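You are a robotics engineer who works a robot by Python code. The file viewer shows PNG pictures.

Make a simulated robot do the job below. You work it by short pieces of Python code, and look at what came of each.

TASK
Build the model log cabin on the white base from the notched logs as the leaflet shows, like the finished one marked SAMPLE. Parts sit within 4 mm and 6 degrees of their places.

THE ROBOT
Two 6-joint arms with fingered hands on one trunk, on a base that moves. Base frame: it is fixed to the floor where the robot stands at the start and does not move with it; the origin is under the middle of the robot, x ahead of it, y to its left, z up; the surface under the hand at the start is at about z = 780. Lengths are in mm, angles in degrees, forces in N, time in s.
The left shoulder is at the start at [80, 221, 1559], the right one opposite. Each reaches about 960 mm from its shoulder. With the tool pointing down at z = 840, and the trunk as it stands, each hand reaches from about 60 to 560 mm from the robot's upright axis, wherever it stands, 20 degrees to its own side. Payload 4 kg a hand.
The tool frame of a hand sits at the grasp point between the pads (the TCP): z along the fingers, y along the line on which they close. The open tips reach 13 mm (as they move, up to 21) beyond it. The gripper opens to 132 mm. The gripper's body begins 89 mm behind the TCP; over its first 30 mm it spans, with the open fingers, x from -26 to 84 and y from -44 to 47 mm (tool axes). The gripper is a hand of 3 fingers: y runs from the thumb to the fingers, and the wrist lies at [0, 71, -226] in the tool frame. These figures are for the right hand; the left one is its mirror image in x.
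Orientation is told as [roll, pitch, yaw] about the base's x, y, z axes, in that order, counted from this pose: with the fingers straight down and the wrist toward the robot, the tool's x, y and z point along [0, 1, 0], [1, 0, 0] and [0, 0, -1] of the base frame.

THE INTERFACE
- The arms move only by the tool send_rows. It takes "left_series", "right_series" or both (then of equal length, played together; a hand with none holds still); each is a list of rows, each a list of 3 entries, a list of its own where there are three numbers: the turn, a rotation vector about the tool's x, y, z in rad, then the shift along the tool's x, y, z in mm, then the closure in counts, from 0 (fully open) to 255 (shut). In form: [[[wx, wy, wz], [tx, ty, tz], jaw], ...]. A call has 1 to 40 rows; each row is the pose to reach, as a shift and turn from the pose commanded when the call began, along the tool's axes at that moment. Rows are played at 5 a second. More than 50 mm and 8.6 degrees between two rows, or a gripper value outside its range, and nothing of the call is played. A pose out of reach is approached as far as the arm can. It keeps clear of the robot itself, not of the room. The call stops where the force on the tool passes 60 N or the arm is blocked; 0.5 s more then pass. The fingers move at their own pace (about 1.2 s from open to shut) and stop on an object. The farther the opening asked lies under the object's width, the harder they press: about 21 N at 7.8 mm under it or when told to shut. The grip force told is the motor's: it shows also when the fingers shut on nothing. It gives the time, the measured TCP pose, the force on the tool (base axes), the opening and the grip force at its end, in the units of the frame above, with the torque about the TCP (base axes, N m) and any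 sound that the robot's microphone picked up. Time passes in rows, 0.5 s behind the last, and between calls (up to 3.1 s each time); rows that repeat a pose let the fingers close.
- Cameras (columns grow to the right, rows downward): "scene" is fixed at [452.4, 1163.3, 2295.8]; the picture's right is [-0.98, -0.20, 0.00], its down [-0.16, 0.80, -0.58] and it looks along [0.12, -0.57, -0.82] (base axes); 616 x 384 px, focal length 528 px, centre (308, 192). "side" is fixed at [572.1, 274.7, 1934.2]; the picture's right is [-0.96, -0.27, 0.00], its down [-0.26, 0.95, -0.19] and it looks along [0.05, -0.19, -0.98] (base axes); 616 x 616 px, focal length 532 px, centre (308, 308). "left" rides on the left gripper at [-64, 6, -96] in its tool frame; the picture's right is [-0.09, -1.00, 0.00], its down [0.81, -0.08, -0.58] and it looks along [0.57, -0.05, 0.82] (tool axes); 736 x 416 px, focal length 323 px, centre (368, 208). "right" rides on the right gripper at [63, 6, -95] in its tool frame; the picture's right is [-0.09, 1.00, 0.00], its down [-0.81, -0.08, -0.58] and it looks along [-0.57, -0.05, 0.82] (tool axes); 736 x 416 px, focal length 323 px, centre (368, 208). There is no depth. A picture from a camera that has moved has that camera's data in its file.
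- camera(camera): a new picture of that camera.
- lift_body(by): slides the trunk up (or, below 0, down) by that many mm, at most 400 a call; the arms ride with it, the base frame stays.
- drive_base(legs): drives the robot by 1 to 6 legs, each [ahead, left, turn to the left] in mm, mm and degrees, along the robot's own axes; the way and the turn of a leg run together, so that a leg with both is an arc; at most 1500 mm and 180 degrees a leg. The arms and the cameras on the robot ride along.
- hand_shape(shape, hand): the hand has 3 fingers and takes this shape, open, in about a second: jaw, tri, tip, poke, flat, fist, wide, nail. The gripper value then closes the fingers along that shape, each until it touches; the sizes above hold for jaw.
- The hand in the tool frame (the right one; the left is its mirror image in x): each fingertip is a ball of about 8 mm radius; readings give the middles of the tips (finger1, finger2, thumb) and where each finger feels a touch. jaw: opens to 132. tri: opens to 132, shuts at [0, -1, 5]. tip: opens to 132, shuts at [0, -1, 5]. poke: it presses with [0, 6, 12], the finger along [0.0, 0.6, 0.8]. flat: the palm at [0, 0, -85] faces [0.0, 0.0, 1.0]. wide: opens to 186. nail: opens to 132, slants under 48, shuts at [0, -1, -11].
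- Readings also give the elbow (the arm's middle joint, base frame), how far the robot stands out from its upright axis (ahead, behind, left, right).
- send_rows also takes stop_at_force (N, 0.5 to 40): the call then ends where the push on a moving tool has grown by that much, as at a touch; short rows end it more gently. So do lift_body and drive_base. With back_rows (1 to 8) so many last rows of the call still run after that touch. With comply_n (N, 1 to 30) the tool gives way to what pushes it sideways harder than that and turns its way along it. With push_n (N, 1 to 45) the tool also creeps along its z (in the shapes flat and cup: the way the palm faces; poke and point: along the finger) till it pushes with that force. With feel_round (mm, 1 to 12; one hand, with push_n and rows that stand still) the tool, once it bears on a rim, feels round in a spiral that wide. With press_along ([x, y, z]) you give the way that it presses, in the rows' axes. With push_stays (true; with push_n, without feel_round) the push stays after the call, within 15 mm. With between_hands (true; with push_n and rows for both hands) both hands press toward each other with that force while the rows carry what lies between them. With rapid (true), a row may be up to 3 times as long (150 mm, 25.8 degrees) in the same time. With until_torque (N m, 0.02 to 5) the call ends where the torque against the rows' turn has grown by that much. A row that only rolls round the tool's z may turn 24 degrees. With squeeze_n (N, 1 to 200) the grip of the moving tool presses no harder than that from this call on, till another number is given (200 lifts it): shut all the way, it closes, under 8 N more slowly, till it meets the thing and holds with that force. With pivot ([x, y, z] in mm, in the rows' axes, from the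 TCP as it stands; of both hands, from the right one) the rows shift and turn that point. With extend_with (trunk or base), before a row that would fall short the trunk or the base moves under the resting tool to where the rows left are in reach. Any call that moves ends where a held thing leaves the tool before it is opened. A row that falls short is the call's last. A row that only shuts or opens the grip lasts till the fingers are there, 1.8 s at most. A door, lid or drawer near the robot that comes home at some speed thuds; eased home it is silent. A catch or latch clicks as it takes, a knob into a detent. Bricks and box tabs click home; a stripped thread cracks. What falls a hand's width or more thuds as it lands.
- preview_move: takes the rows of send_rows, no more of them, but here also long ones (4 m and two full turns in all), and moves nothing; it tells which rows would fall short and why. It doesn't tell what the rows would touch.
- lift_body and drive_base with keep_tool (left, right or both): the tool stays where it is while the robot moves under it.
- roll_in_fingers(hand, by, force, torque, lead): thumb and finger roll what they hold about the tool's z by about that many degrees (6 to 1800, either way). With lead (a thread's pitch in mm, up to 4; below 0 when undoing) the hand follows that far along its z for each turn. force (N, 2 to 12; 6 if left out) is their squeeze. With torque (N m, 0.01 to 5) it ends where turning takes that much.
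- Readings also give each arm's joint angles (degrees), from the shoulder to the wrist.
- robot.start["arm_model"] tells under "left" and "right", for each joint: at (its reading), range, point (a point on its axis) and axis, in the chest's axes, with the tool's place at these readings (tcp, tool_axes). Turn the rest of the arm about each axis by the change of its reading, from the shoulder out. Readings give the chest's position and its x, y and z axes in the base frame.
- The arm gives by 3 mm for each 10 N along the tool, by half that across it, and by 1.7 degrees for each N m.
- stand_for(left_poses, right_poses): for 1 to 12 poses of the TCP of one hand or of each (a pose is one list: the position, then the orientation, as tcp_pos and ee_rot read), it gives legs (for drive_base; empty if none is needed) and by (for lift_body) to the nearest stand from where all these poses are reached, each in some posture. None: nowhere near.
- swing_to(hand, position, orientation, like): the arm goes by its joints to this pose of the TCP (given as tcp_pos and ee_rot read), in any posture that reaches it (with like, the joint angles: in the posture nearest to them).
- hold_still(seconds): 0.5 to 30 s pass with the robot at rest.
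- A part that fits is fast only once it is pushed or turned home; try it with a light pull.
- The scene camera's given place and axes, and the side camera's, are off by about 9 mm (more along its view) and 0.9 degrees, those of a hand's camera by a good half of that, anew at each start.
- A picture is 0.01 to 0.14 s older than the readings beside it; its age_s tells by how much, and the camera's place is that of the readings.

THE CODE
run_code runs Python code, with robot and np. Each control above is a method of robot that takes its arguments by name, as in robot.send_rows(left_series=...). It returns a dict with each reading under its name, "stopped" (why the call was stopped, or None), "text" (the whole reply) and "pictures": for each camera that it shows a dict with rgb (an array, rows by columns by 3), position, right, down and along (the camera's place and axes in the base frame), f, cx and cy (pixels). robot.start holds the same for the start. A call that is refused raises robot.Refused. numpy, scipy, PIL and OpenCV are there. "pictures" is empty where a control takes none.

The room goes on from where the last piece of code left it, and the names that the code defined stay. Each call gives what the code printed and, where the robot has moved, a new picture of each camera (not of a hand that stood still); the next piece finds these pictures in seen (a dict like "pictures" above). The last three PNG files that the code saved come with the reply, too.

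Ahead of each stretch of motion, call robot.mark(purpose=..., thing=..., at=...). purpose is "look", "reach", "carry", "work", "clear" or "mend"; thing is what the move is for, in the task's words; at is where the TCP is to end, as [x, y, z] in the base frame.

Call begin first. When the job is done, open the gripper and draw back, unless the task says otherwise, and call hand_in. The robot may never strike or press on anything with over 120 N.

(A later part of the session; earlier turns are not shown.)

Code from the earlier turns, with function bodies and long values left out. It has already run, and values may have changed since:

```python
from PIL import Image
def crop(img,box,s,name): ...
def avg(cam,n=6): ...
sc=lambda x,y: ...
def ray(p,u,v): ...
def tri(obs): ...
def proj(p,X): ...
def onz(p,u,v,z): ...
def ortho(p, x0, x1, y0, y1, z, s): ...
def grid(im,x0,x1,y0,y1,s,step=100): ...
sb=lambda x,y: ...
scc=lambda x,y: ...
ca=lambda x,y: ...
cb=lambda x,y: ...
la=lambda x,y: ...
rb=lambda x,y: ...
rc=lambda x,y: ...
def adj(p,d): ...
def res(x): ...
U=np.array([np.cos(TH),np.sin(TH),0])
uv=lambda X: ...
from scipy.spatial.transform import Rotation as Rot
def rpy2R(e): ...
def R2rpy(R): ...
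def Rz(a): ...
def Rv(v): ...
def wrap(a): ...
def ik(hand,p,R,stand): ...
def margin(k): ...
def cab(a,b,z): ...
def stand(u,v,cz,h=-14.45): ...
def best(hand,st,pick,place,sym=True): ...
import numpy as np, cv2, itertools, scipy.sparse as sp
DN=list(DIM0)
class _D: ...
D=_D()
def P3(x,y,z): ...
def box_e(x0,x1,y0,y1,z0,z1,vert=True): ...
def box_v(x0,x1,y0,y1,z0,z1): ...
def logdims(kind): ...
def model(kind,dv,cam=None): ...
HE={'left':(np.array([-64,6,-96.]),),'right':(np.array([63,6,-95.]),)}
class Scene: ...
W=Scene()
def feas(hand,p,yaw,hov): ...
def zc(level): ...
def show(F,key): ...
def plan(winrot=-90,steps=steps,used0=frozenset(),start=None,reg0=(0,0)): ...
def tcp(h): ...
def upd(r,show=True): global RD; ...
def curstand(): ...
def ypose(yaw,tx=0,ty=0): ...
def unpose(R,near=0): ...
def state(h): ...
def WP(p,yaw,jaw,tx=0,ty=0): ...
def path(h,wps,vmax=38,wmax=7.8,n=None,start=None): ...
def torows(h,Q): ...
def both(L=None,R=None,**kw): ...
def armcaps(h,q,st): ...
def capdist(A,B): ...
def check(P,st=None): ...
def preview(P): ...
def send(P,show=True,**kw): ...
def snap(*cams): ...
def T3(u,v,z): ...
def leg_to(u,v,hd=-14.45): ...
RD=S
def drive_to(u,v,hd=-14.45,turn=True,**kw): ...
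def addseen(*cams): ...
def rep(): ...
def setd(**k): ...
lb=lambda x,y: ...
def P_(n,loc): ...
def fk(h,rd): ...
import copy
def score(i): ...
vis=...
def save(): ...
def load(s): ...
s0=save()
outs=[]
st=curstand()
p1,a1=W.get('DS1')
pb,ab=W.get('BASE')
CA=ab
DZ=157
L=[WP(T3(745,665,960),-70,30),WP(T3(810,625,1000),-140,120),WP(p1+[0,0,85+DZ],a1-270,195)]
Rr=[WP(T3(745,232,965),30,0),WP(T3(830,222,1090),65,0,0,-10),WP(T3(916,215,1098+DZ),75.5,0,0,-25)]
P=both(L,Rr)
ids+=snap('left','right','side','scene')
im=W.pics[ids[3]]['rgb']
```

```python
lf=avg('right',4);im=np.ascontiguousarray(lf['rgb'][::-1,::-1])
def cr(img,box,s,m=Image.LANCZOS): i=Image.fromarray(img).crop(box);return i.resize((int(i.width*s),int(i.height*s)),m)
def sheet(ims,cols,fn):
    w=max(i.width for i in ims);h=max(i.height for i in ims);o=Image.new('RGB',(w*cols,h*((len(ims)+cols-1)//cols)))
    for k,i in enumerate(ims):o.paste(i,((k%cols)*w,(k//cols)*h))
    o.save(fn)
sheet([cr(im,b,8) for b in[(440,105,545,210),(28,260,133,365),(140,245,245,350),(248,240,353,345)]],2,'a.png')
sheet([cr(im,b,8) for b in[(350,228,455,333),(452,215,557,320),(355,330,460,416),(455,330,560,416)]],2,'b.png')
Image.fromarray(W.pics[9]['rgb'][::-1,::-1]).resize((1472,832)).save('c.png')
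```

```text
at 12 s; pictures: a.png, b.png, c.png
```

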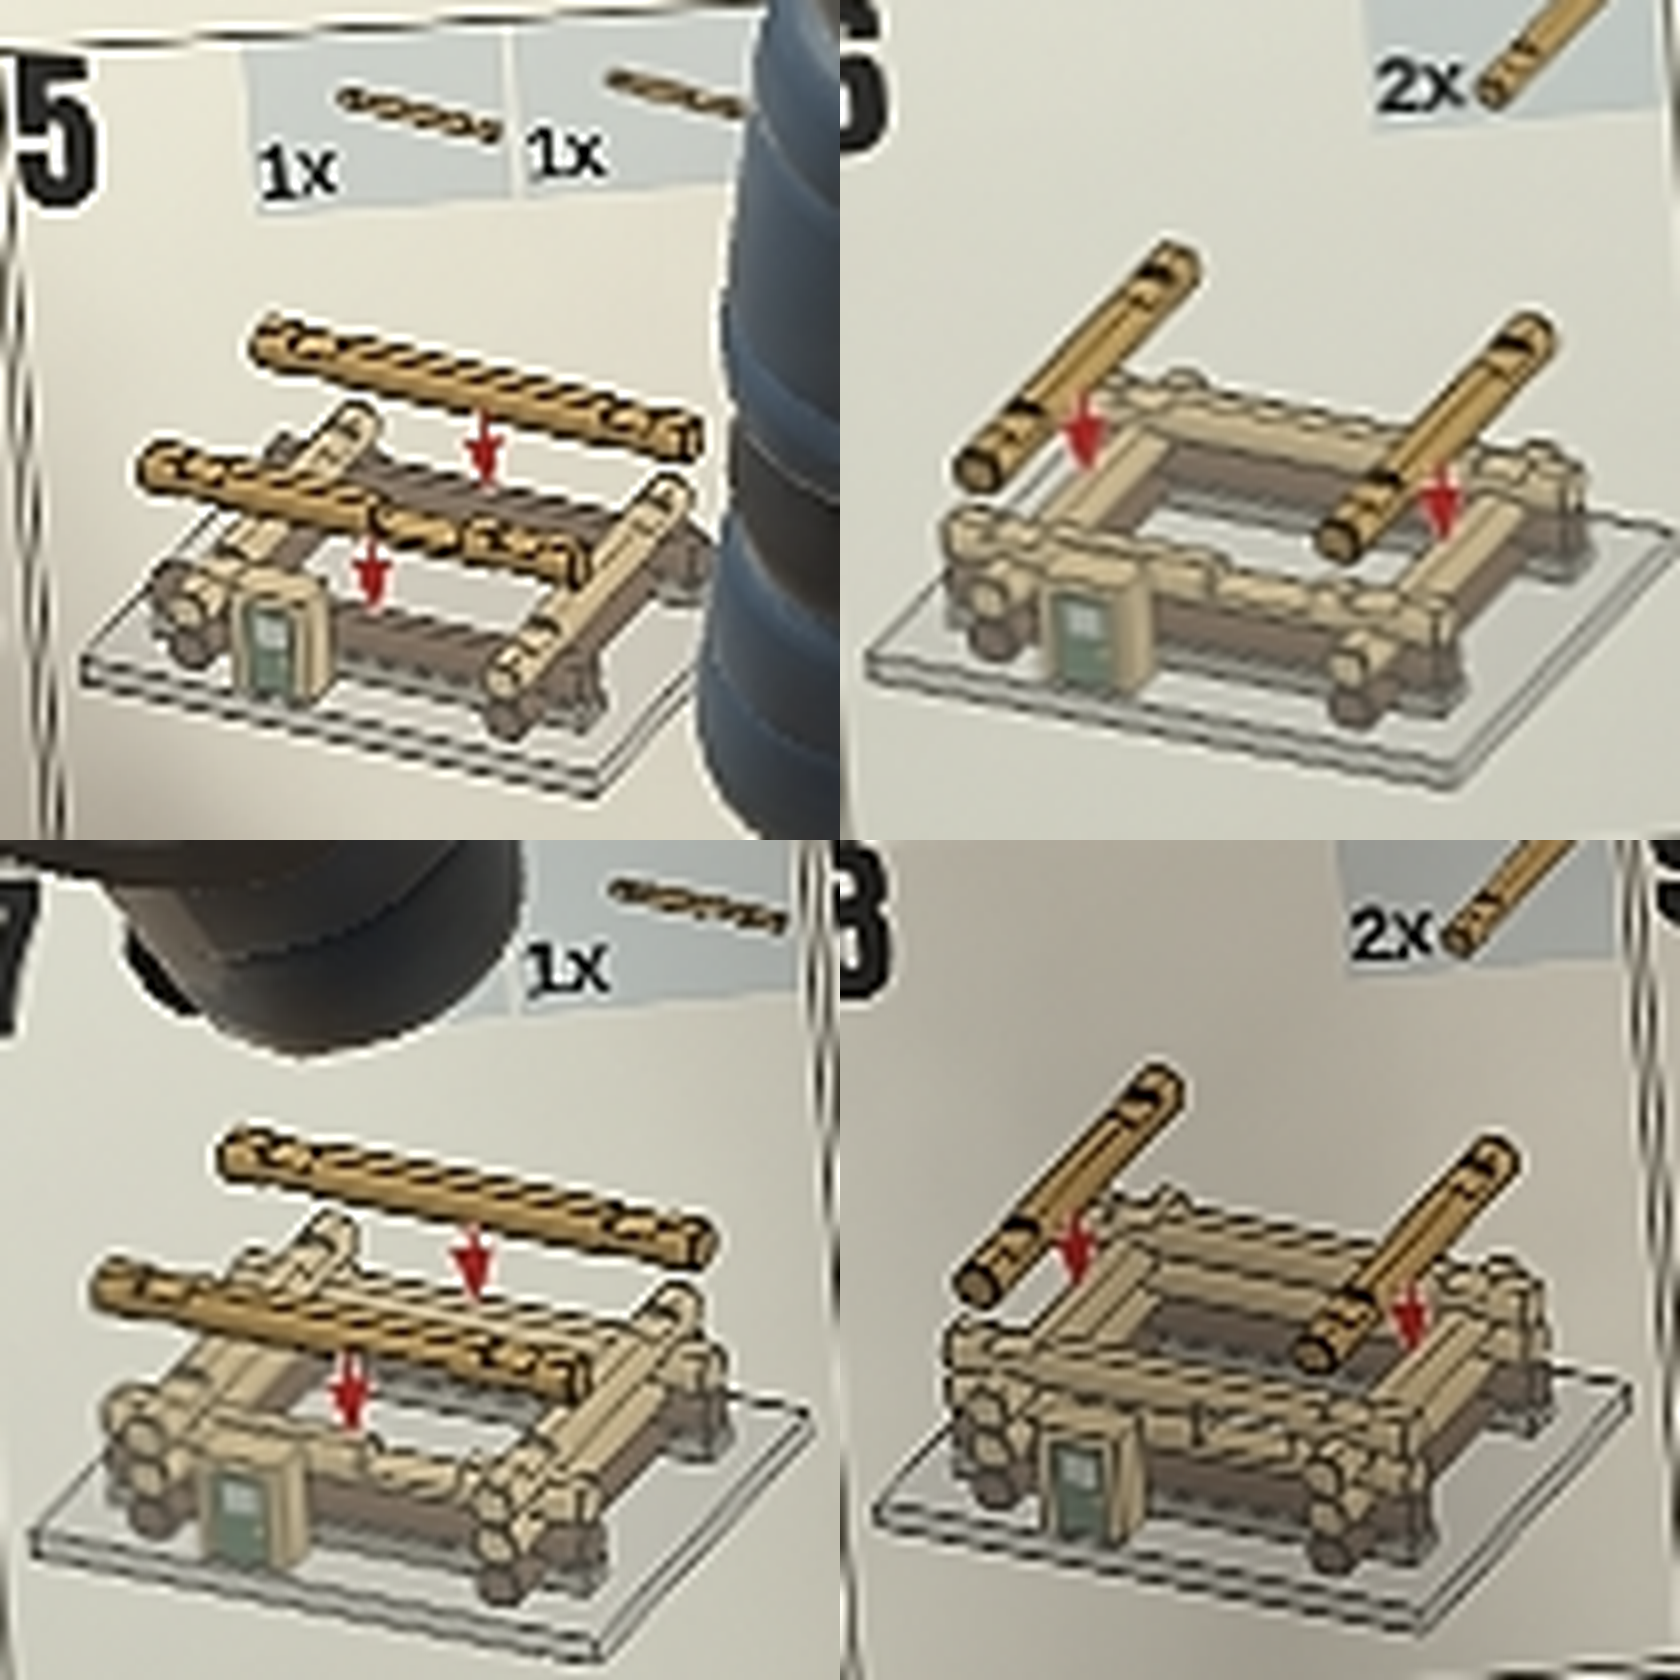

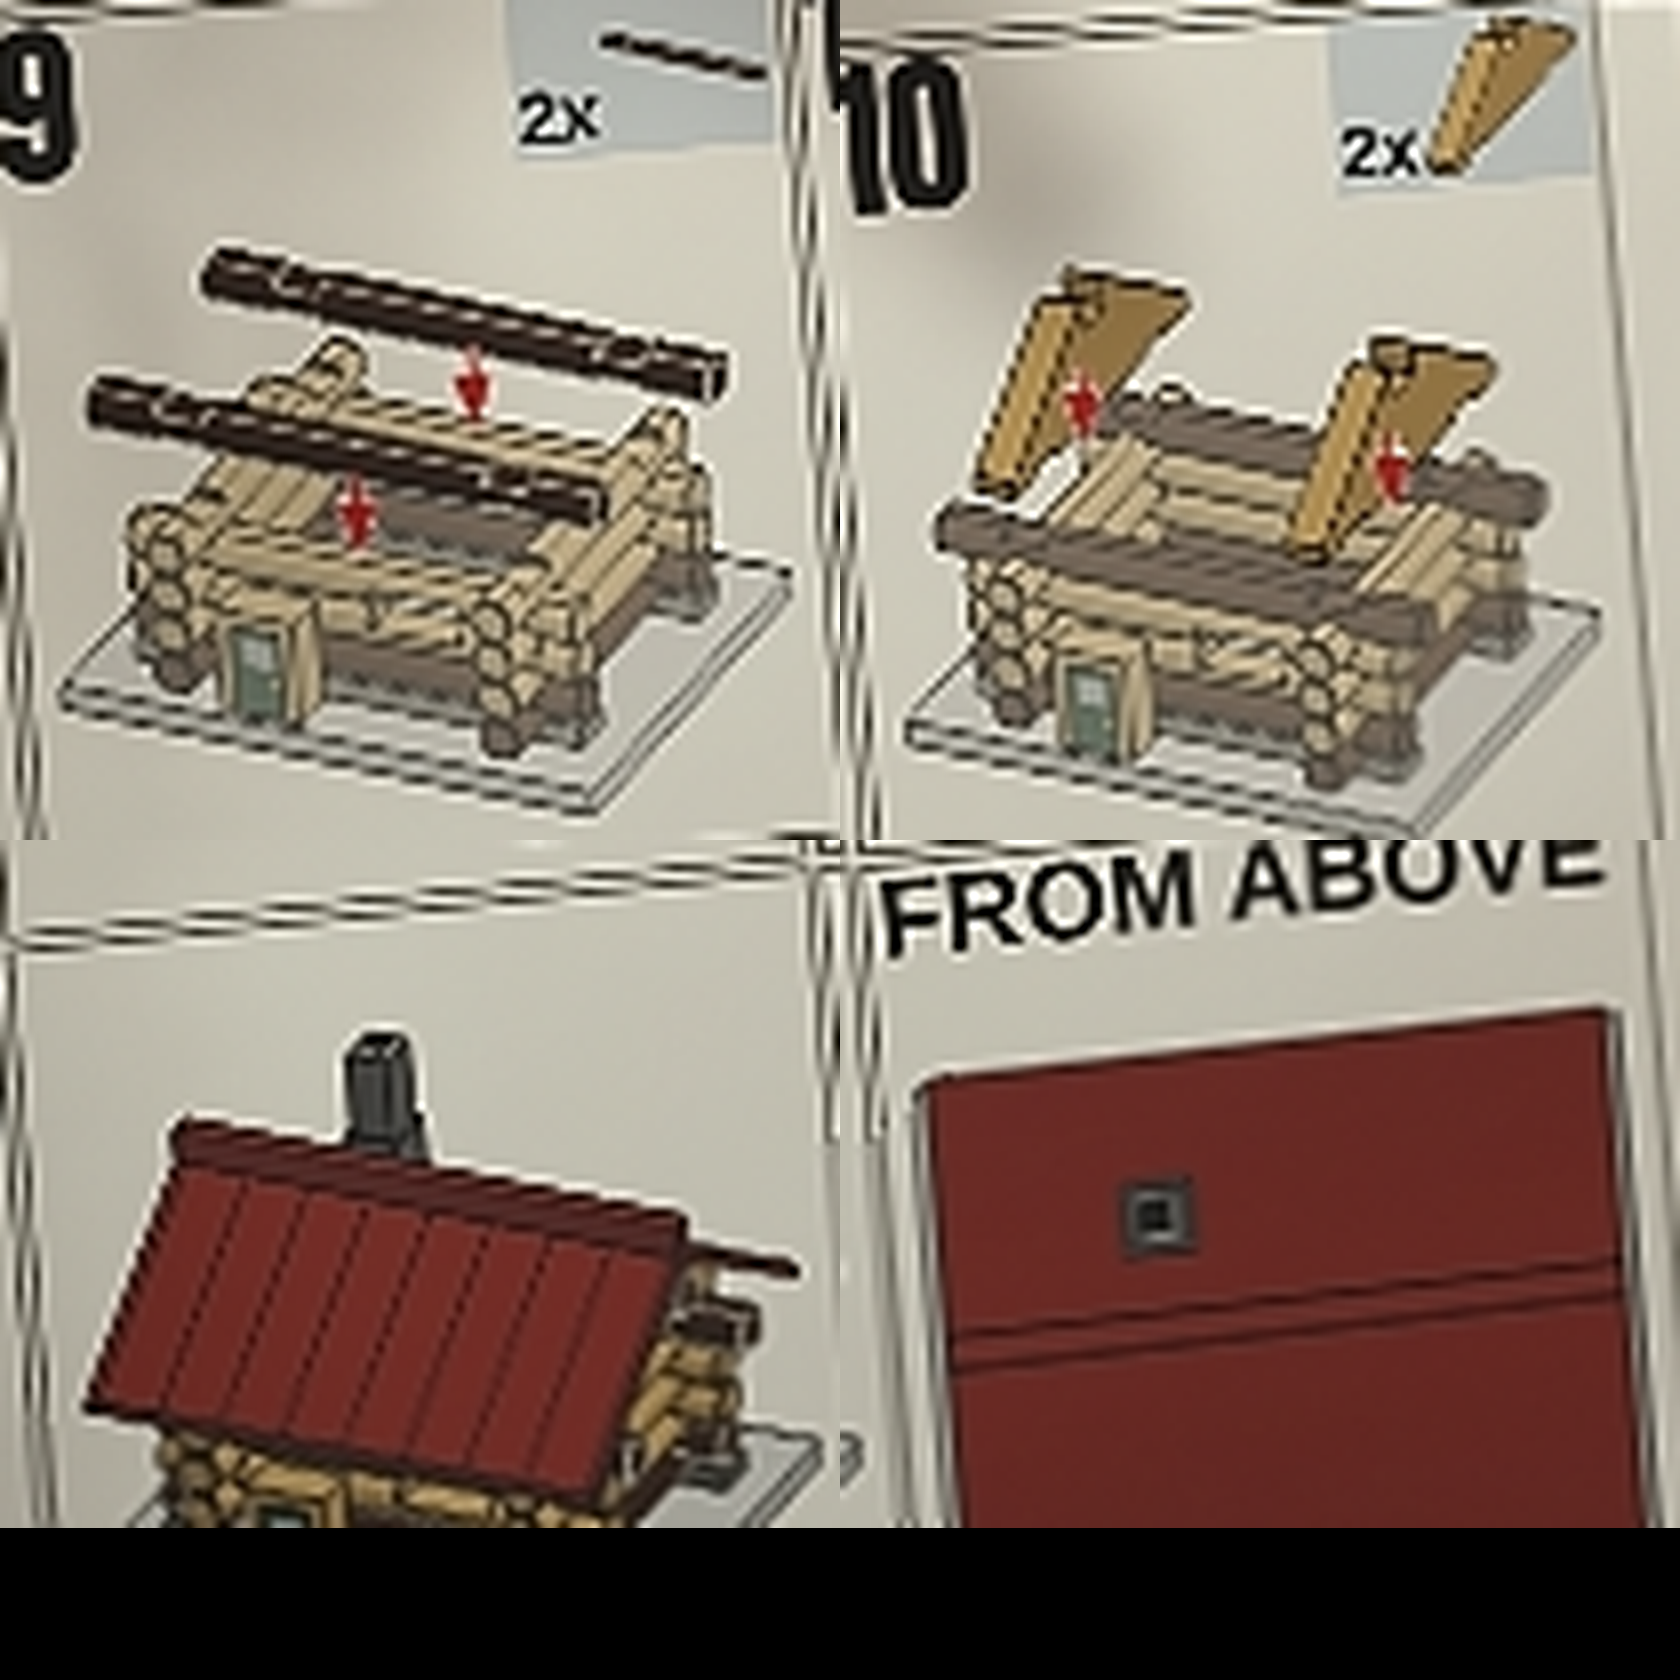

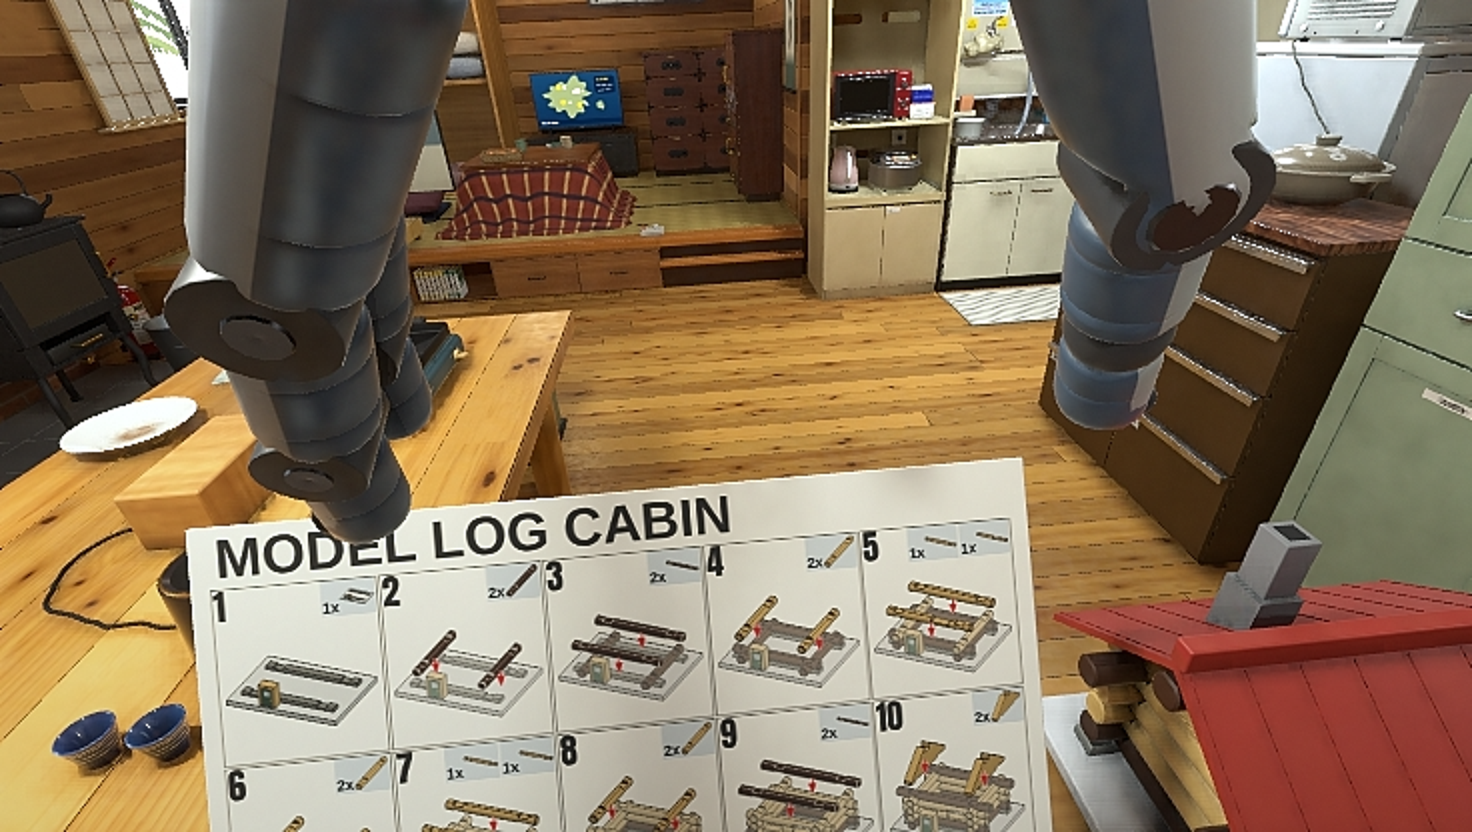

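```python
W.esig=np.array([.7,.7,.7,.08,.08,.08])
W.fit([8,10,12,13],mms=(4,3,2),cams=False,dims=False,free=[])
print([W.pics[i]['e'].round(1) for i in(8,10)])
ALL=[0,1,2,3,4,5,6,7,8,10,12,13]
W.solve(ALL);W.fit(ALL,mms=(3,2,1.5,1.2));rep();print([score(i) for i in ALL])
W.draw(10,None,2.4,'a.png');W.draw(8,None,2.4,'b.png')
def camtool(i):
    q=W.pics[i];o,R=W.campose(q,False);h=q['cam'];c0=np.array([-64,6,-96.]) if h=='left' else np.array([63,6,-95.]);H=q['hands'][h]
    return dict(position=c0+H['R'].T@(o-q['o']),right=H['R'].T@R[:,0],down=H['R'].T@R[:,1],along=H['R'].T@R[:,2],f=q['f'],cx=q['cx'],cy=q['cy'])
ct=camtool(10);print(proj(ct,W.pics[10]['hands']['left']['tips']))
def onx(p,u,v,x):o,d=ray(p,u,v);return o+d*(x-o[0])/d[0]
for nm,(u_,v_),xs in(('DIP',(232,151),(-21,-23)),('PIP',(112,214),(-23,-26)),('DIP2',(250,221),(1,3)),('tPIP',(617,289),(-12,-14))):print(nm,[onx(ct,u_,v_,x).round(1) for x in xs])
```

```text
[array([-3.7, -1.2, -0.6, -0.3,  0. ,  0.1]), array([-3.3, -2.2,  0.4, -0.1,  0. ,  0. ])]
{'one': 1.0, 'r': 10.0, 'h': 8.7, 'fw': 5.1, 'gw': 9.2, 'nd': 4.6, 'nw': 11.1, 'sS': 55.2, 'sL': 80.3, 'LS': 84.7, 'LM': 109.8, 'LL': 124.7, 'w0': 7.9, 'w1': 52.6, 'wd': 1.0, 'pa': 130.3, 'pb': 95.2, 'pt': 9.7, 'sl': 110.8, 'sw': 10.2, 'sh': 8.9, 'sf': 4.5, 'snw': 11.9, 'd0': -53.5, 'd1': -16.1, 'db0': -68.0, 'db1': -90.9, 'dz': 52.3, 'gl': 85.4, 'gt': 10.3, 'ge': 8.4, 'gh': 59.7, 'gn': 11.4, 'gf': 47.2, 'Rl': 127.0, 'Rw': 98.4, 'Re': 3.9, 'Rh': 67.3, 'Rr': 5.3, 'Rt': 85.6, 'Rrl': 125.8, 'ka': -45.1, 'kb': 40.3, 'kw': 13.3, 'kz': 77.4, 'kh': 7.2, 'cw': 9.8, 'cl': 39.3, 'cp': 7.0, 'cq': 17.4, 'zt': 786.3}
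{'side': [-0.8, -1.62, 16.89, -0.54, -0.06, -0.35], 'scene': [1.45, -8.9, 4.99, 0.4, 0.56, 0.13], 'left': [-2.07, -0.78, 8.82, 0.29, 0.37, 0.08], 'right': [0.43, -5.77, -10.85, -0.13, 0.22, 0.38]}
sd zt 2.63 cams [[1.69, 1.58, 2.75, 0.07, 0.08, 0.1], [2.42, 2.74, 2.77, 0.07, 0.08, 0.09], [0.48, 1.55, 2.17, 0.06, 0.08, 0.09], [0.92, 1.63, 2.22, 0.07, 0.09, 0.1]]
[(2, [-0.01, -0.62, -0.64, -0.06, -0.03, -0.04]), (3, [-0.44, 0.1, 0.12, -0.05, -0.01, 0.06]), (6, [0.12, 0.5, 0.23, -0.0, -0.01, 0.01]), (7, [0.48, -0.02, -0.16, 0.04, -0.01, -0.06]), (8, [-0.37, 0.83, 0.24, -0.03, 0.01, 0.03]), (9, [0.0, 0.0, 0.0, 0.0, 0.0, 0.0]), (10, [0.26, -0.94, 0.1, -0.03, -0.05, -0.0]), (11, [0.0, 0.0, 0.0, 0.0, 0.0, 0.0])]
[np.float64(982.8), np.float64(565.7), np.float64(344.1), np.float64(445.5), np.float64(936.9), np.float64(331.8), np.float64(198.2), np.float64(625.7), np.float64(313.4), np.float64(238.3), np.float64(863.3), np.float64(382.2)]
[[302.25451534 158.70642872]
 [305.06416043 220.42324375]
 [443.76811264 204.02581414]]
DIP [array([-21. ,  38.6, -11.8]), array([-23. ,  37. , -15.7])]
PIP [array([-23. ,  47.9, -43.2]), array([-26. ,  44.6, -47. ])]
DIP2 [array([  1. ,  36.3, -12.2]), array([ 3. , 37.3, -9.7])]
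tPIP [array([-12. , -49.6, -42.7]), array([-14. , -47.1, -44.6])]
at 12 s; pictures: a.png, b.png
```

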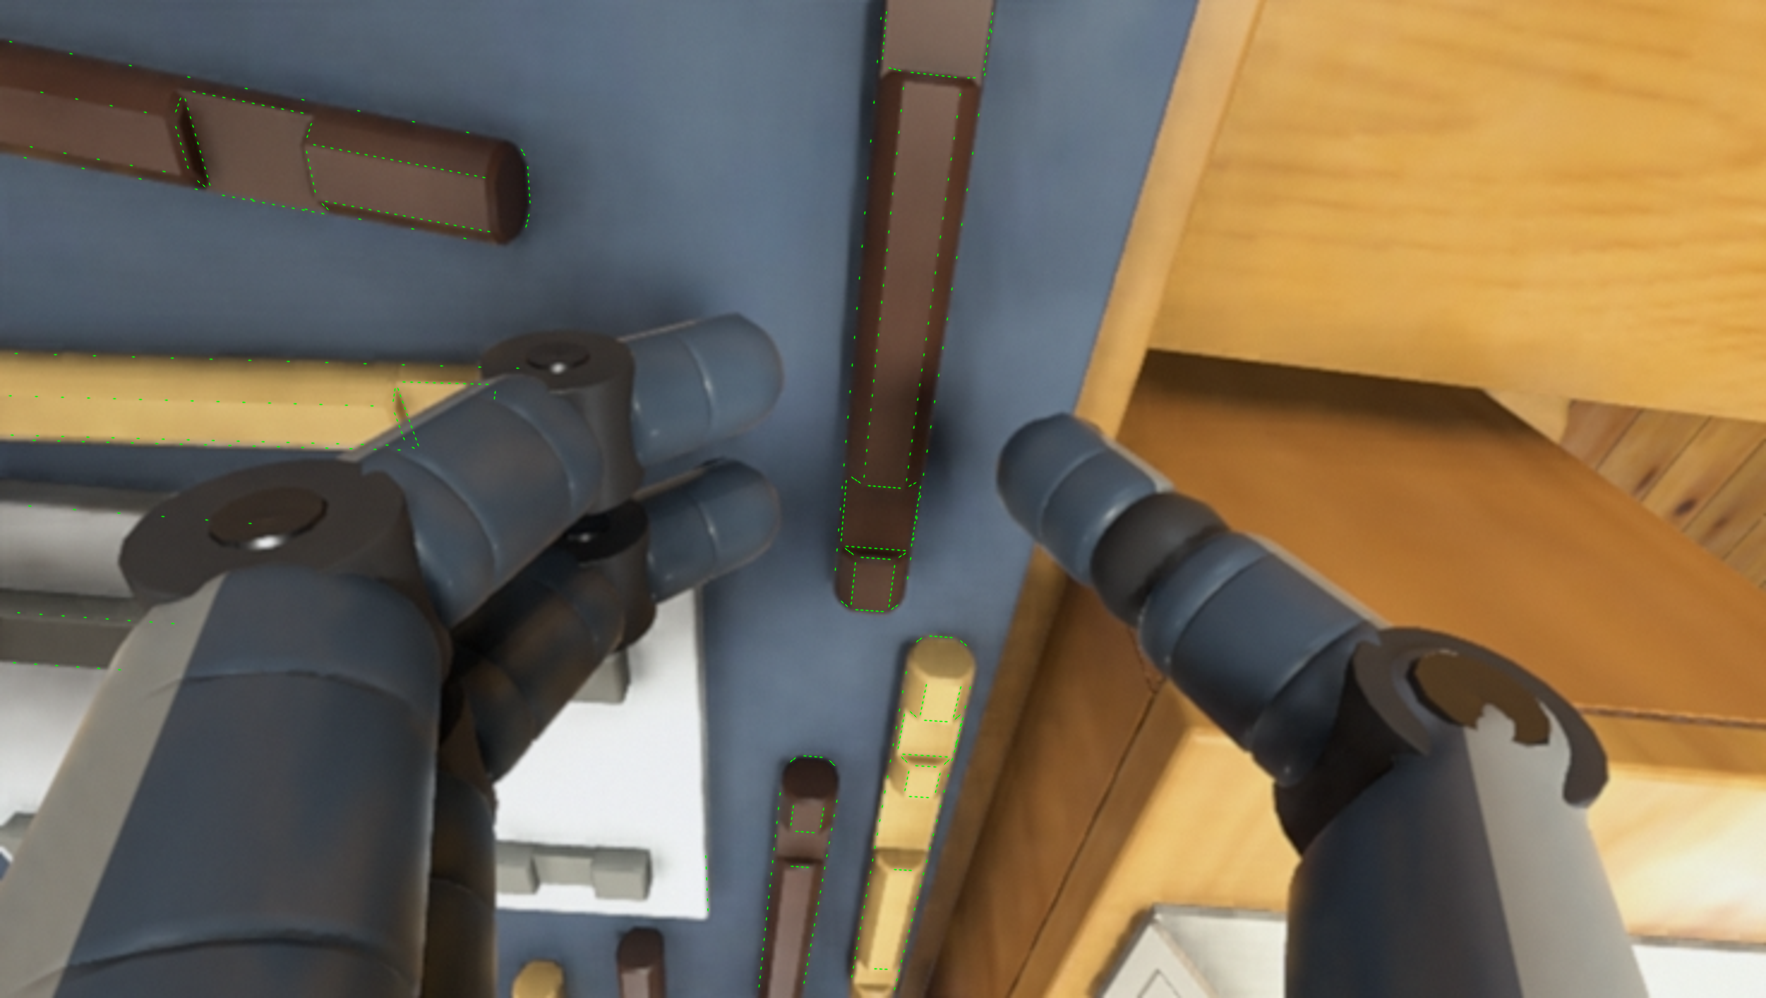

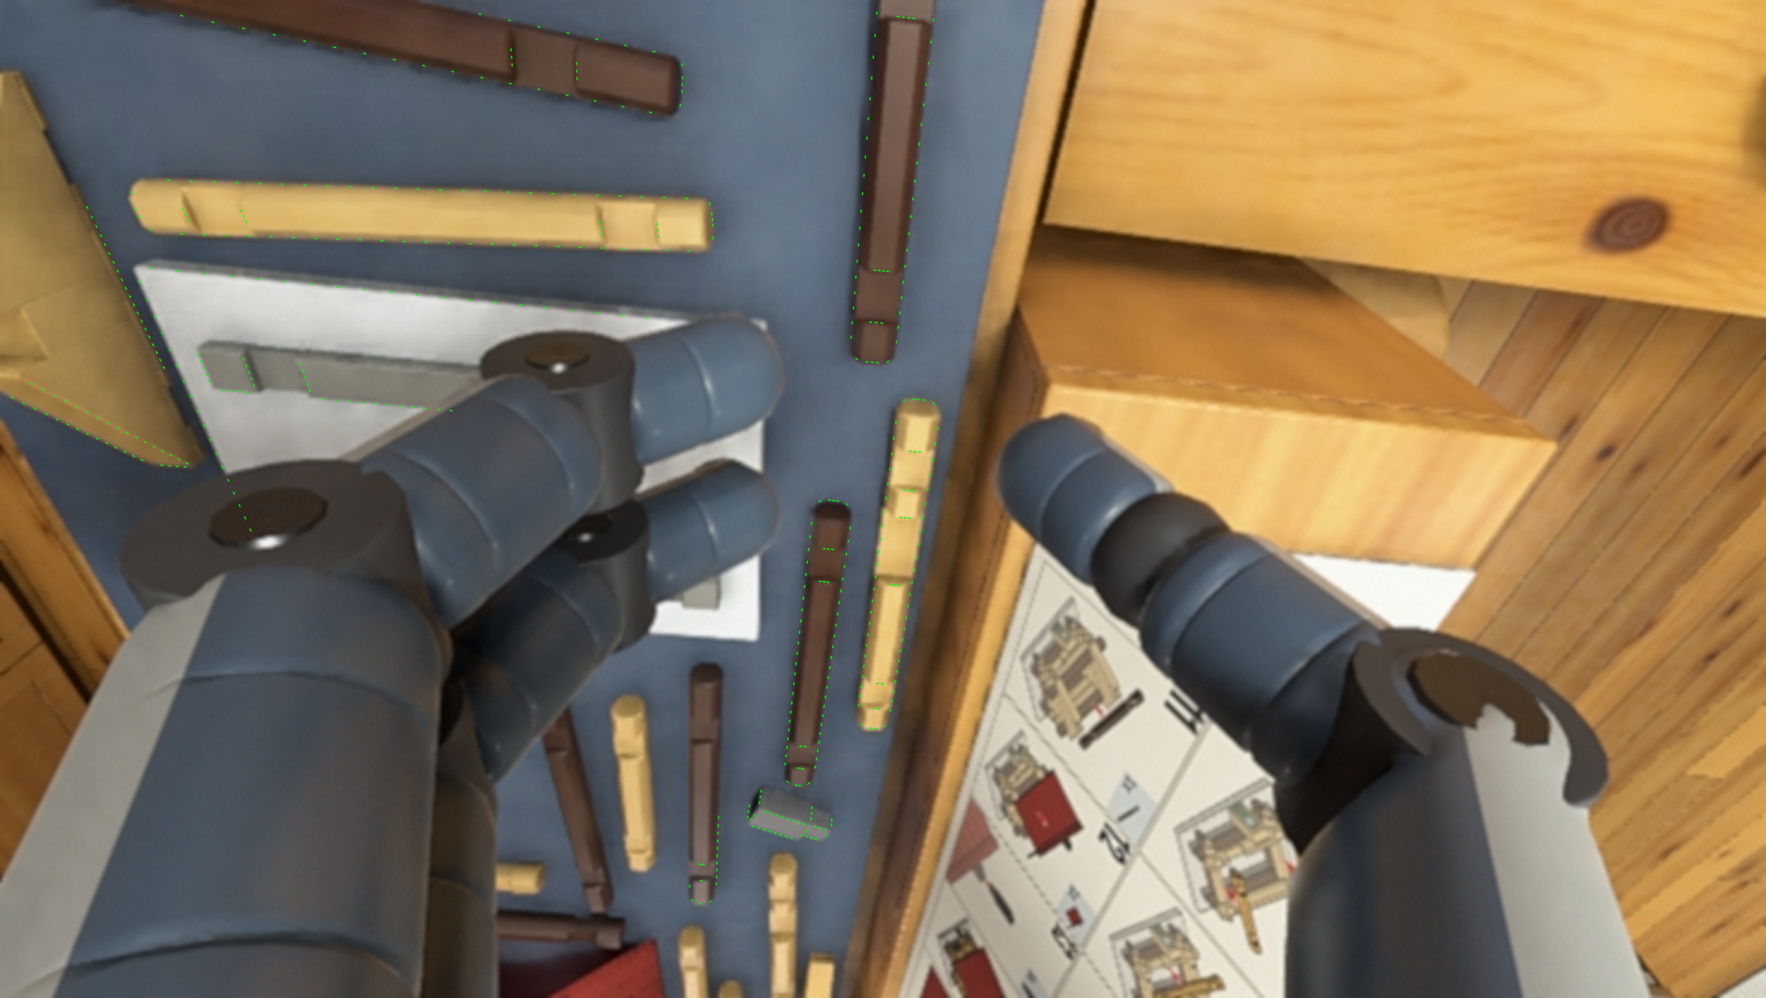

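```python
C0T={'left':np.array([-64,6,-96.]),'right':np.array([63,5.7,-95.])};RCT={}
for h in HE:
    M=np.mean([q['hands'][h]['R'].T@q['R'] for q in W.pics if q['cam']==h],0);u_,_,vt=np.linalg.svd(M);RCT[h]=u_@vt
    print(h,np.array([q['hands'][h]['R'].T@(q['o']-q['hands'][h]['p']) for q in W.pics if q['cam']==h]).round(1).tolist())
def fuse(q):
    h=q['cam']
    if h not in HE or 'raw' in q:return
    H=q['hands'][h];q['raw']=(H['p'].copy(),H['R'].copy(),q['o'].copy(),q['R'].copy())
    R2=q['R']@RCT[h].T;R=Rv(0.5*Rot.from_matrix(R2@H['R'].T).as_rotvec())@H['R'];p=(H['p']+q['o']-R@C0T[h])/2
    H['p'],H['R']=p,R;q['o']=p+R@C0T[h];q['R']=R@RCT[h]
for q in W.pics:fuse(q)
vis=vis.replace("kn=np.array([t[0],sg*(0.45*abs(t[1])+24),-50]);b=[t[0],sg*30,-90]","w_=2*abs(t[1])-16;sl=np.radians(40+0.33*(31-w_));dp=t+22.5*np.array([0,sg*np.sin(sl),-np.cos(sl)]);kn=np.array([t[0],sg*(47+0.17*(w_-31)),-45]);b=[t[0],sg*30,-90]").replace("C+=[(T(t),T(0.6*t+0.4*kn),11.5),(T(0.6*t+0.4*kn),T(kn),15),(T(kn),T(b),16)]","C+=[(T(t),T(dp),10.5),(T(dp),T(dp),14),(T(dp),T(kn),12.5),(T(kn),T(kn),18),(T(kn),T(b),14.5)]")
exec(vis);W.__class__=Scene;W.esig=np.array([.55,.55,.55,.06,.06,.06])
setd(h=(9,.15),nd=(4.5,.15),r=(10,.2))
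W.fit(ALL,mms=(2,1.5,1.2));rep()
EST={}
def tcp(h):
    if h in EST and EST[h][0] is RD: return EST[h][1],EST[h][2]
    return np.array(RD[h+'_tcp_pos'],float),rpy2R(RD[h+'_ee_rot'])
def snap(*cams):
    out=[]
    for c in cams:
        i=W.addpic(c,robot.camera(camera=c)['pictures'][c],RD);fuse(W.pics[i]);out.append(i)
    return out
def setest(i):
    q=W.pics[i];EST[q['cam']]=(RD,)+W.tool(q,q['cam'])
setest(10)
p8,p10=W.pic(8),W.pic(10)
print('shelf top corner',uv(tri([(p8,(1046/2.4,380/2.4)),(p10,(1196/2.4,728/2.4)),(W.pic(0),sb(203,273)[1:])])))
ZT=W.dv@D.zt
print('foot',[uv(onz(p10,a/2.4,b/2.4,ZT)) for a,b in((1040,545),(935,935))],[uv(onz(p8,a/2.4,b/2.4,ZT)) for a,b in((1010,320),(880,900))])
print('foot r',[uv(onz(W.pic(7),200+a/3.4,b/3.4,ZT)) for a,b in((1465,0),(1310,540))])
W.draw(10,None,2,'a.png')
```

```text
left [[-63.9, 4.5, -96.3], [-64.0, 6.1, -94.0], [-62.7, 4.8, -94.7], [-64.2, 6.7, -94.2]]
right [[62.9, 4.8, -94.7], [62.9, 4.8, -95.1], [63.2, 7.2, -95.1], [62.2, 5.2, -95.2]]
{'one': 1.0, 'r': 10.0, 'h': 8.9, 'fw': 5.1, 'gw': 9.2, 'nd': 4.6, 'nw': 11.1, 'sS': 55.2, 'sL': 80.2, 'LS': 84.6, 'LM': 109.7, 'LL': 124.6, 'w0': 7.9, 'w1': 52.6, 'wd': 1.0, 'pa': 130.2, 'pb': 95.1, 'pt': 10.0, 'sl': 110.8, 'sw': 10.2, 'sh': 8.5, 'sf': 4.5, 'snw': 11.8, 'd0': -53.6, 'd1': -16.2, 'db0': -68.0, 'db1': -90.9, 'dz': 52.0, 'gl': 85.4, 'gt': 10.3, 'ge': 8.5, 'gh': 59.7, 'gn': 11.4, 'gf': 47.2, 'Rl': 126.8, 'Rw': 98.3, 'Re': 4.0, 'Rh': 67.4, 'Rr': 5.3, 'Rt': 85.8, 'Rrl': 125.7, 'ka': -45.0, 'kb': 40.2, 'kw': 13.2, 'kz': 77.5, 'kh': 7.2, 'cw': 9.8, 'cl': 39.3, 'cp': 7.0, 'cq': 17.3, 'zt': 786.6}
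{'side': [-0.55, -1.2, 17.65, -0.53, -0.11, -0.36], 'scene': [1.83, -9.01, 6.29, 0.4, 0.53, 0.12], 'left': [-1.83, -0.83, 9.32, 0.3, 0.34, 0.04], 'right': [0.46, -6.0, -11.41, -0.14, 0.25, 0.35]}
sd zt 2.63 cams [[1.63, 1.52, 2.72, 0.07, 0.08, 0.08], [2.3, 2.71, 2.69, 0.07, 0.08, 0.08], [0.42, 1.53, 2.16, 0.05, 0.07, 0.08], [0.77, 1.59, 2.2, 0.06, 0.08, 0.09]]
[(2, [-0.35, -0.59, -0.11, -0.02, 0.0, -0.02]), (3, [-0.25, 0.03, 0.01, -0.05, 0.01, 0.04]), (6, [0.42, 0.45, 0.15, 0.0, -0.02, 0.02]), (7, [0.29, 0.03, -0.03, 0.04, -0.02, -0.04]), (8, [-0.17, 0.5, 0.13, -0.02, -0.0, 0.01]), (9, [0.0, 0.0, 0.0, 0.0, 0.0, 0.0]), (10, [0.06, -0.54, -0.21, 0.01, -0.02, -0.01]), (11, [0.0, 0.0, 0.0, 0.0, 0.0, 0.0])]
shelf top corner [911.8 543.2 853.3]
foot [array([893.9, 535.7, 786.6]), array([900.5, 313.8, 786.6])] [array([906.5, 540.9, 786.6]), array([909.5,  44.3, 786.6])]
foot r [array([900.8, 281.1, 786.6]), array([904. , 162.4, 786.6])]
at 12 s; pictures: a.png
```

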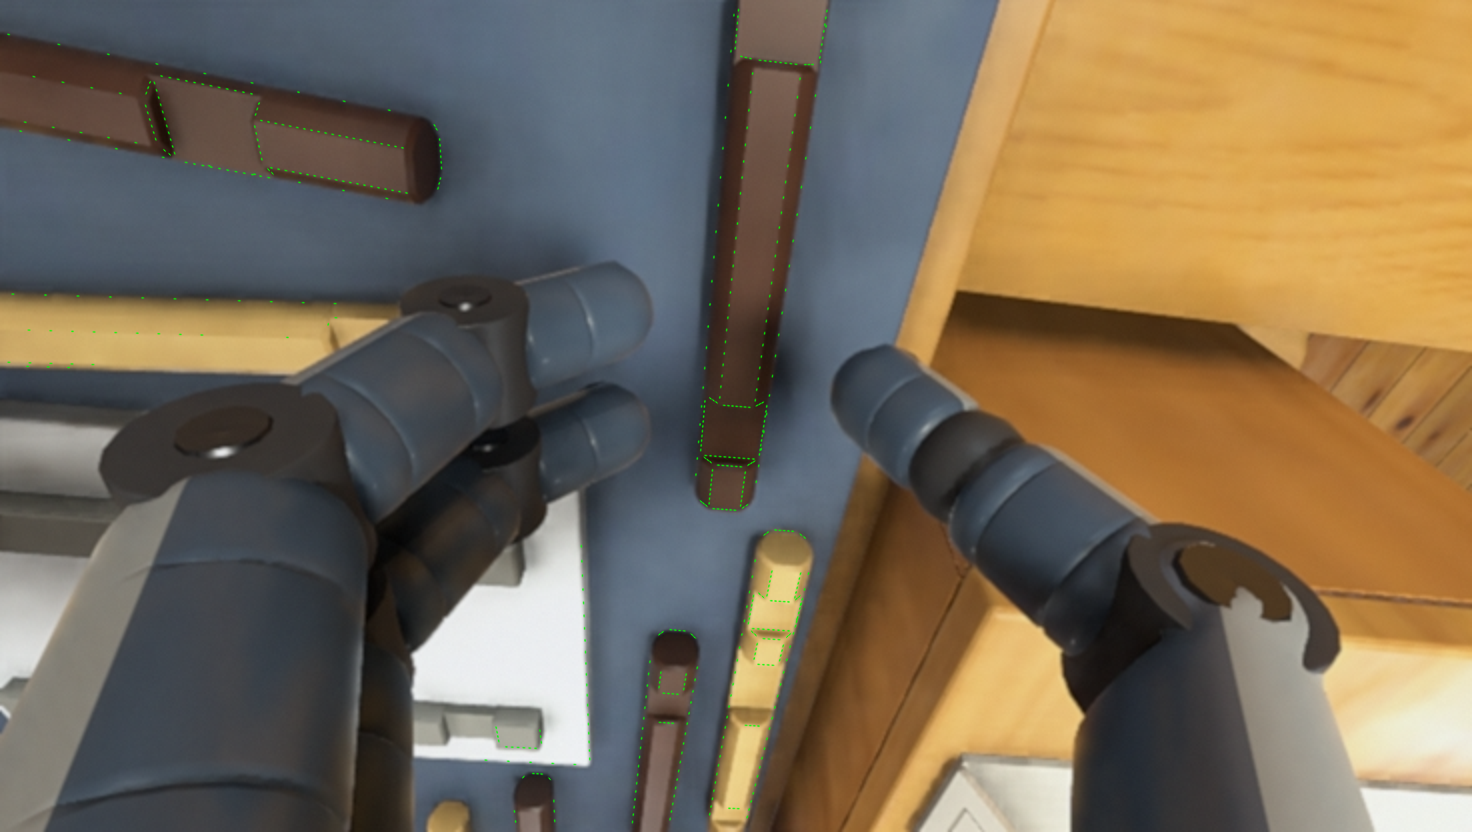

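```python
def line(h,goal,steps):
    """rows down to the goal: sideways correction first; steps = list of heights"""
    s=state(h);goal=np.array(goal,float);Q=[];n=len(steps)
    for i,z in enumerate(steps):
        t=min(1,(i+1)/max(1,min(4,n-1)));q=s+(goal-s)*t;q[2]=z;Q.append(q)
    return np.array(Q)
p1,a1=W.get('DS1');print(p1,a1,state('left'))
yaw=a1-270;g=WP(p1+ypose(yaw)@[0,0.6,0],yaw,195);z0=state('left')[2]
P={'left':line('left',g,list(np.linspace(z0,807,14)[1:])+list(np.arange(806,790,-1.)))};check(P)
robot.mark(purpose='reach',thing='first dark short log',at=[p1[0],p1[1],799])
r=send(P,stop_at_force=2.5);print(r['left_fingertips']);ids=snap('left')
```

```text
[969.17899688 375.62186576 786.64291558] 77.10937616732562 [ 9.65740267e+02  3.76957116e+02  8.71186374e+02 -1.92717349e+02
  2.56609279e-02  8.07271811e-02  1.95000000e+02]
rows 29 arms apart 233 {'left': (np.float64(3.3), 0, 1, [-7.0, 35.0, 44.0, 9.0, -40.0, 166.0])}
t 16.4 stopped: stopped in row 20 (left hand): the force on the tool changed by as much as was asked; the commanded pose now lies on the row's line, as far along as the tool got chest [235.1, 413.8, 1401.9] base [228.0, 418.5, -14.6]
  left [969.8, 375.8, 802.7] [0.1, 0.1, 167.3] F [0.0, -0.5, 1.4] w 31.0 gf 0.1 j [-7.4, 34.3, 0.0, 48.1, -8.8, -42.8, -166.2]
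  right [942.3, -18.7, 1100.2] [-25.0, 0.1, 75.5] F [-0.2, 0.4, -0.2] w 132.0 gf 0.1 j [-4.8, 47.5, 0.0, 71.1, -42.1, -95.4, -89.2]
  * ['left_touch: [-, -, [-1.6, -27.4, 15.3]]', "left joints allow a turn about the tool's z of: [0.0, -50.0]", "stopped in row 20 (left hand): the force on the tool changed by as much as was asked; the commanded pose now lies on the row's line, as far along as the tool got"]
[[-12.1, 23.5, 4.7], [12.4, 23.0, 4.7], [0.6, -25.0, 4.3]]
at 16 s; pictures: scene, left, side
```

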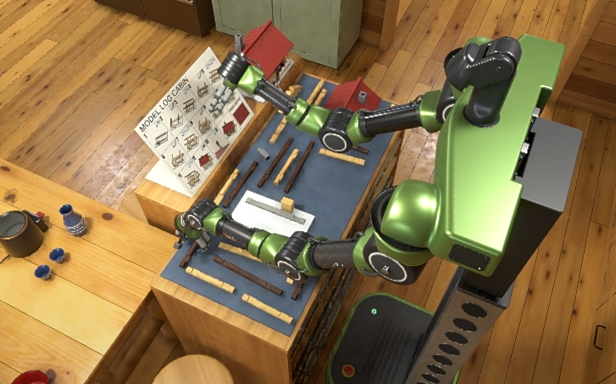

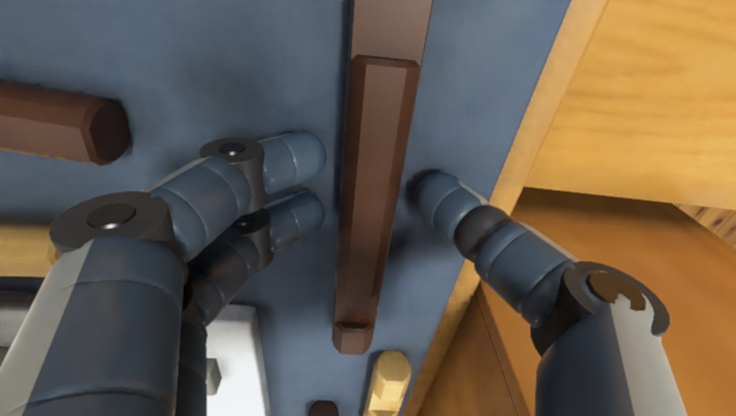

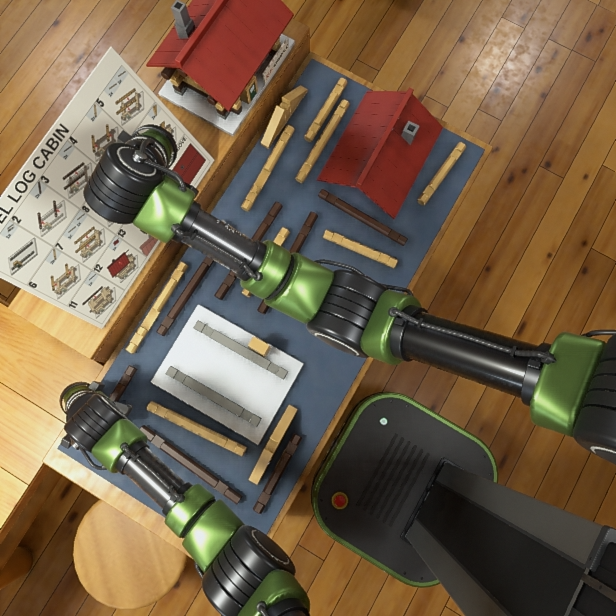

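```python
ALL.append(ids[0]);print(ids,W.pics[ids[0]]['hands']['left']['p'])
W.fit(ids,mms=(2,1.5),cams=False,dims=False,free=[]);print(W.pics[ids[0]]['e'].round(2))
i=DN.index('zt');W.dv0[i]=789.3;W.dsig['zt']=0.3
W.solve(ALL,it=5);W.fit(ALL,mms=(1.5,1.2));rep();setest(ids[0])
p,R=tcp('left');pl,Rl_=W.pose(W.world['DS1']);print('tool',p,'log in tool',R.T@(pl+[0,0,9]-p),np.degrees(np.arctan2((R.T@Rl_)[1,0],(R.T@Rl_)[0,0])))
print(proj(camtool(ids[0]),W.pics[ids[0]]['hands']['left']['tips']))
W.draw(ids[0],None,2.2,'a.png')
```

```text
[14] [969.96878256 375.34542507 802.71623438]
[ 0.02 -0.   -0.33 -0.04 -0.01 -0.04]
{'one': 1.0, 'r': 10.0, 'h': 8.9, 'fw': 5.1, 'gw': 9.2, 'nd': 4.6, 'nw': 11.1, 'sS': 55.2, 'sL': 80.2, 'LS': 84.5, 'LM': 109.7, 'LL': 124.6, 'w0': 8.0, 'w1': 52.6, 'wd': 1.0, 'pa': 130.1, 'pb': 95.1, 'pt': 10.0, 'sl': 110.8, 'sw': 10.3, 'sh': 8.6, 'sf': 4.5, 'snw': 11.8, 'd0': -53.7, 'd1': -16.3, 'db0': -67.9, 'db1': -90.8, 'dz': 51.9, 'gl': 85.3, 'gt': 10.3, 'ge': 8.6, 'gh': 59.7, 'gn': 11.3, 'gf': 47.2, 'Rl': 126.8, 'Rw': 98.3, 'Re': 4.2, 'Rh': 67.4, 'Rr': 5.3, 'Rt': 85.9, 'Rrl': 125.7, 'ka': -44.9, 'kb': 40.3, 'kw': 13.2, 'kz': 77.6, 'kh': 7.2, 'cw': 9.8, 'cl': 39.2, 'cp': 7.0, 'cq': 17.4, 'zt': 789.3}
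{'side': [-1.02, -1.32, 15.26, -0.51, -0.09, -0.36], 'scene': [1.69, -9.88, 4.72, 0.42, 0.53, 0.12], 'left': [-1.83, 0.57, 7.39, 0.27, 0.33, 0.04], 'right': [0.43, -4.7, -13.75, -0.16, 0.25, 0.35]}
sd zt 0.3 cams [[1.62, 1.48, 1.15, 0.07, 0.08, 0.08], [2.3, 2.4, 1.92, 0.07, 0.08, 0.08], [0.39, 0.4, 0.45, 0.05, 0.07, 0.08], [0.76, 0.71, 0.52, 0.06, 0.08, 0.09]]
[(3, [-0.22, 0.03, 0.05, -0.05, 0.01, 0.04]), (6, [0.35, 0.39, 0.33, 0.0, -0.02, 0.03]), (7, [0.25, 0.02, -0.05, 0.04, -0.03, -0.05]), (8, [-0.13, 0.62, 0.16, -0.0, 0.0, 0.02]), (9, [0.0, 0.0, 0.0, 0.0, 0.0, 0.0]), (10, [0.06, -0.53, -0.2, 0.03, -0.01, 0.0]), (11, [0.0, 0.0, 0.0, 0.0, 0.0, 0.0]), (14, [-0.02, -0.15, -0.26, -0.04, -0.01, -0.04])]
tool [969.9445879  375.19560315 802.45194748] log in tool [-0.33485858  0.90195761  4.14805968] -179.82952726966036
[[302.73215002 154.96352394]
 [305.4247153  216.34022761]
 [442.4013389  200.16590671]]
at 16 s; pictures: a.png
```

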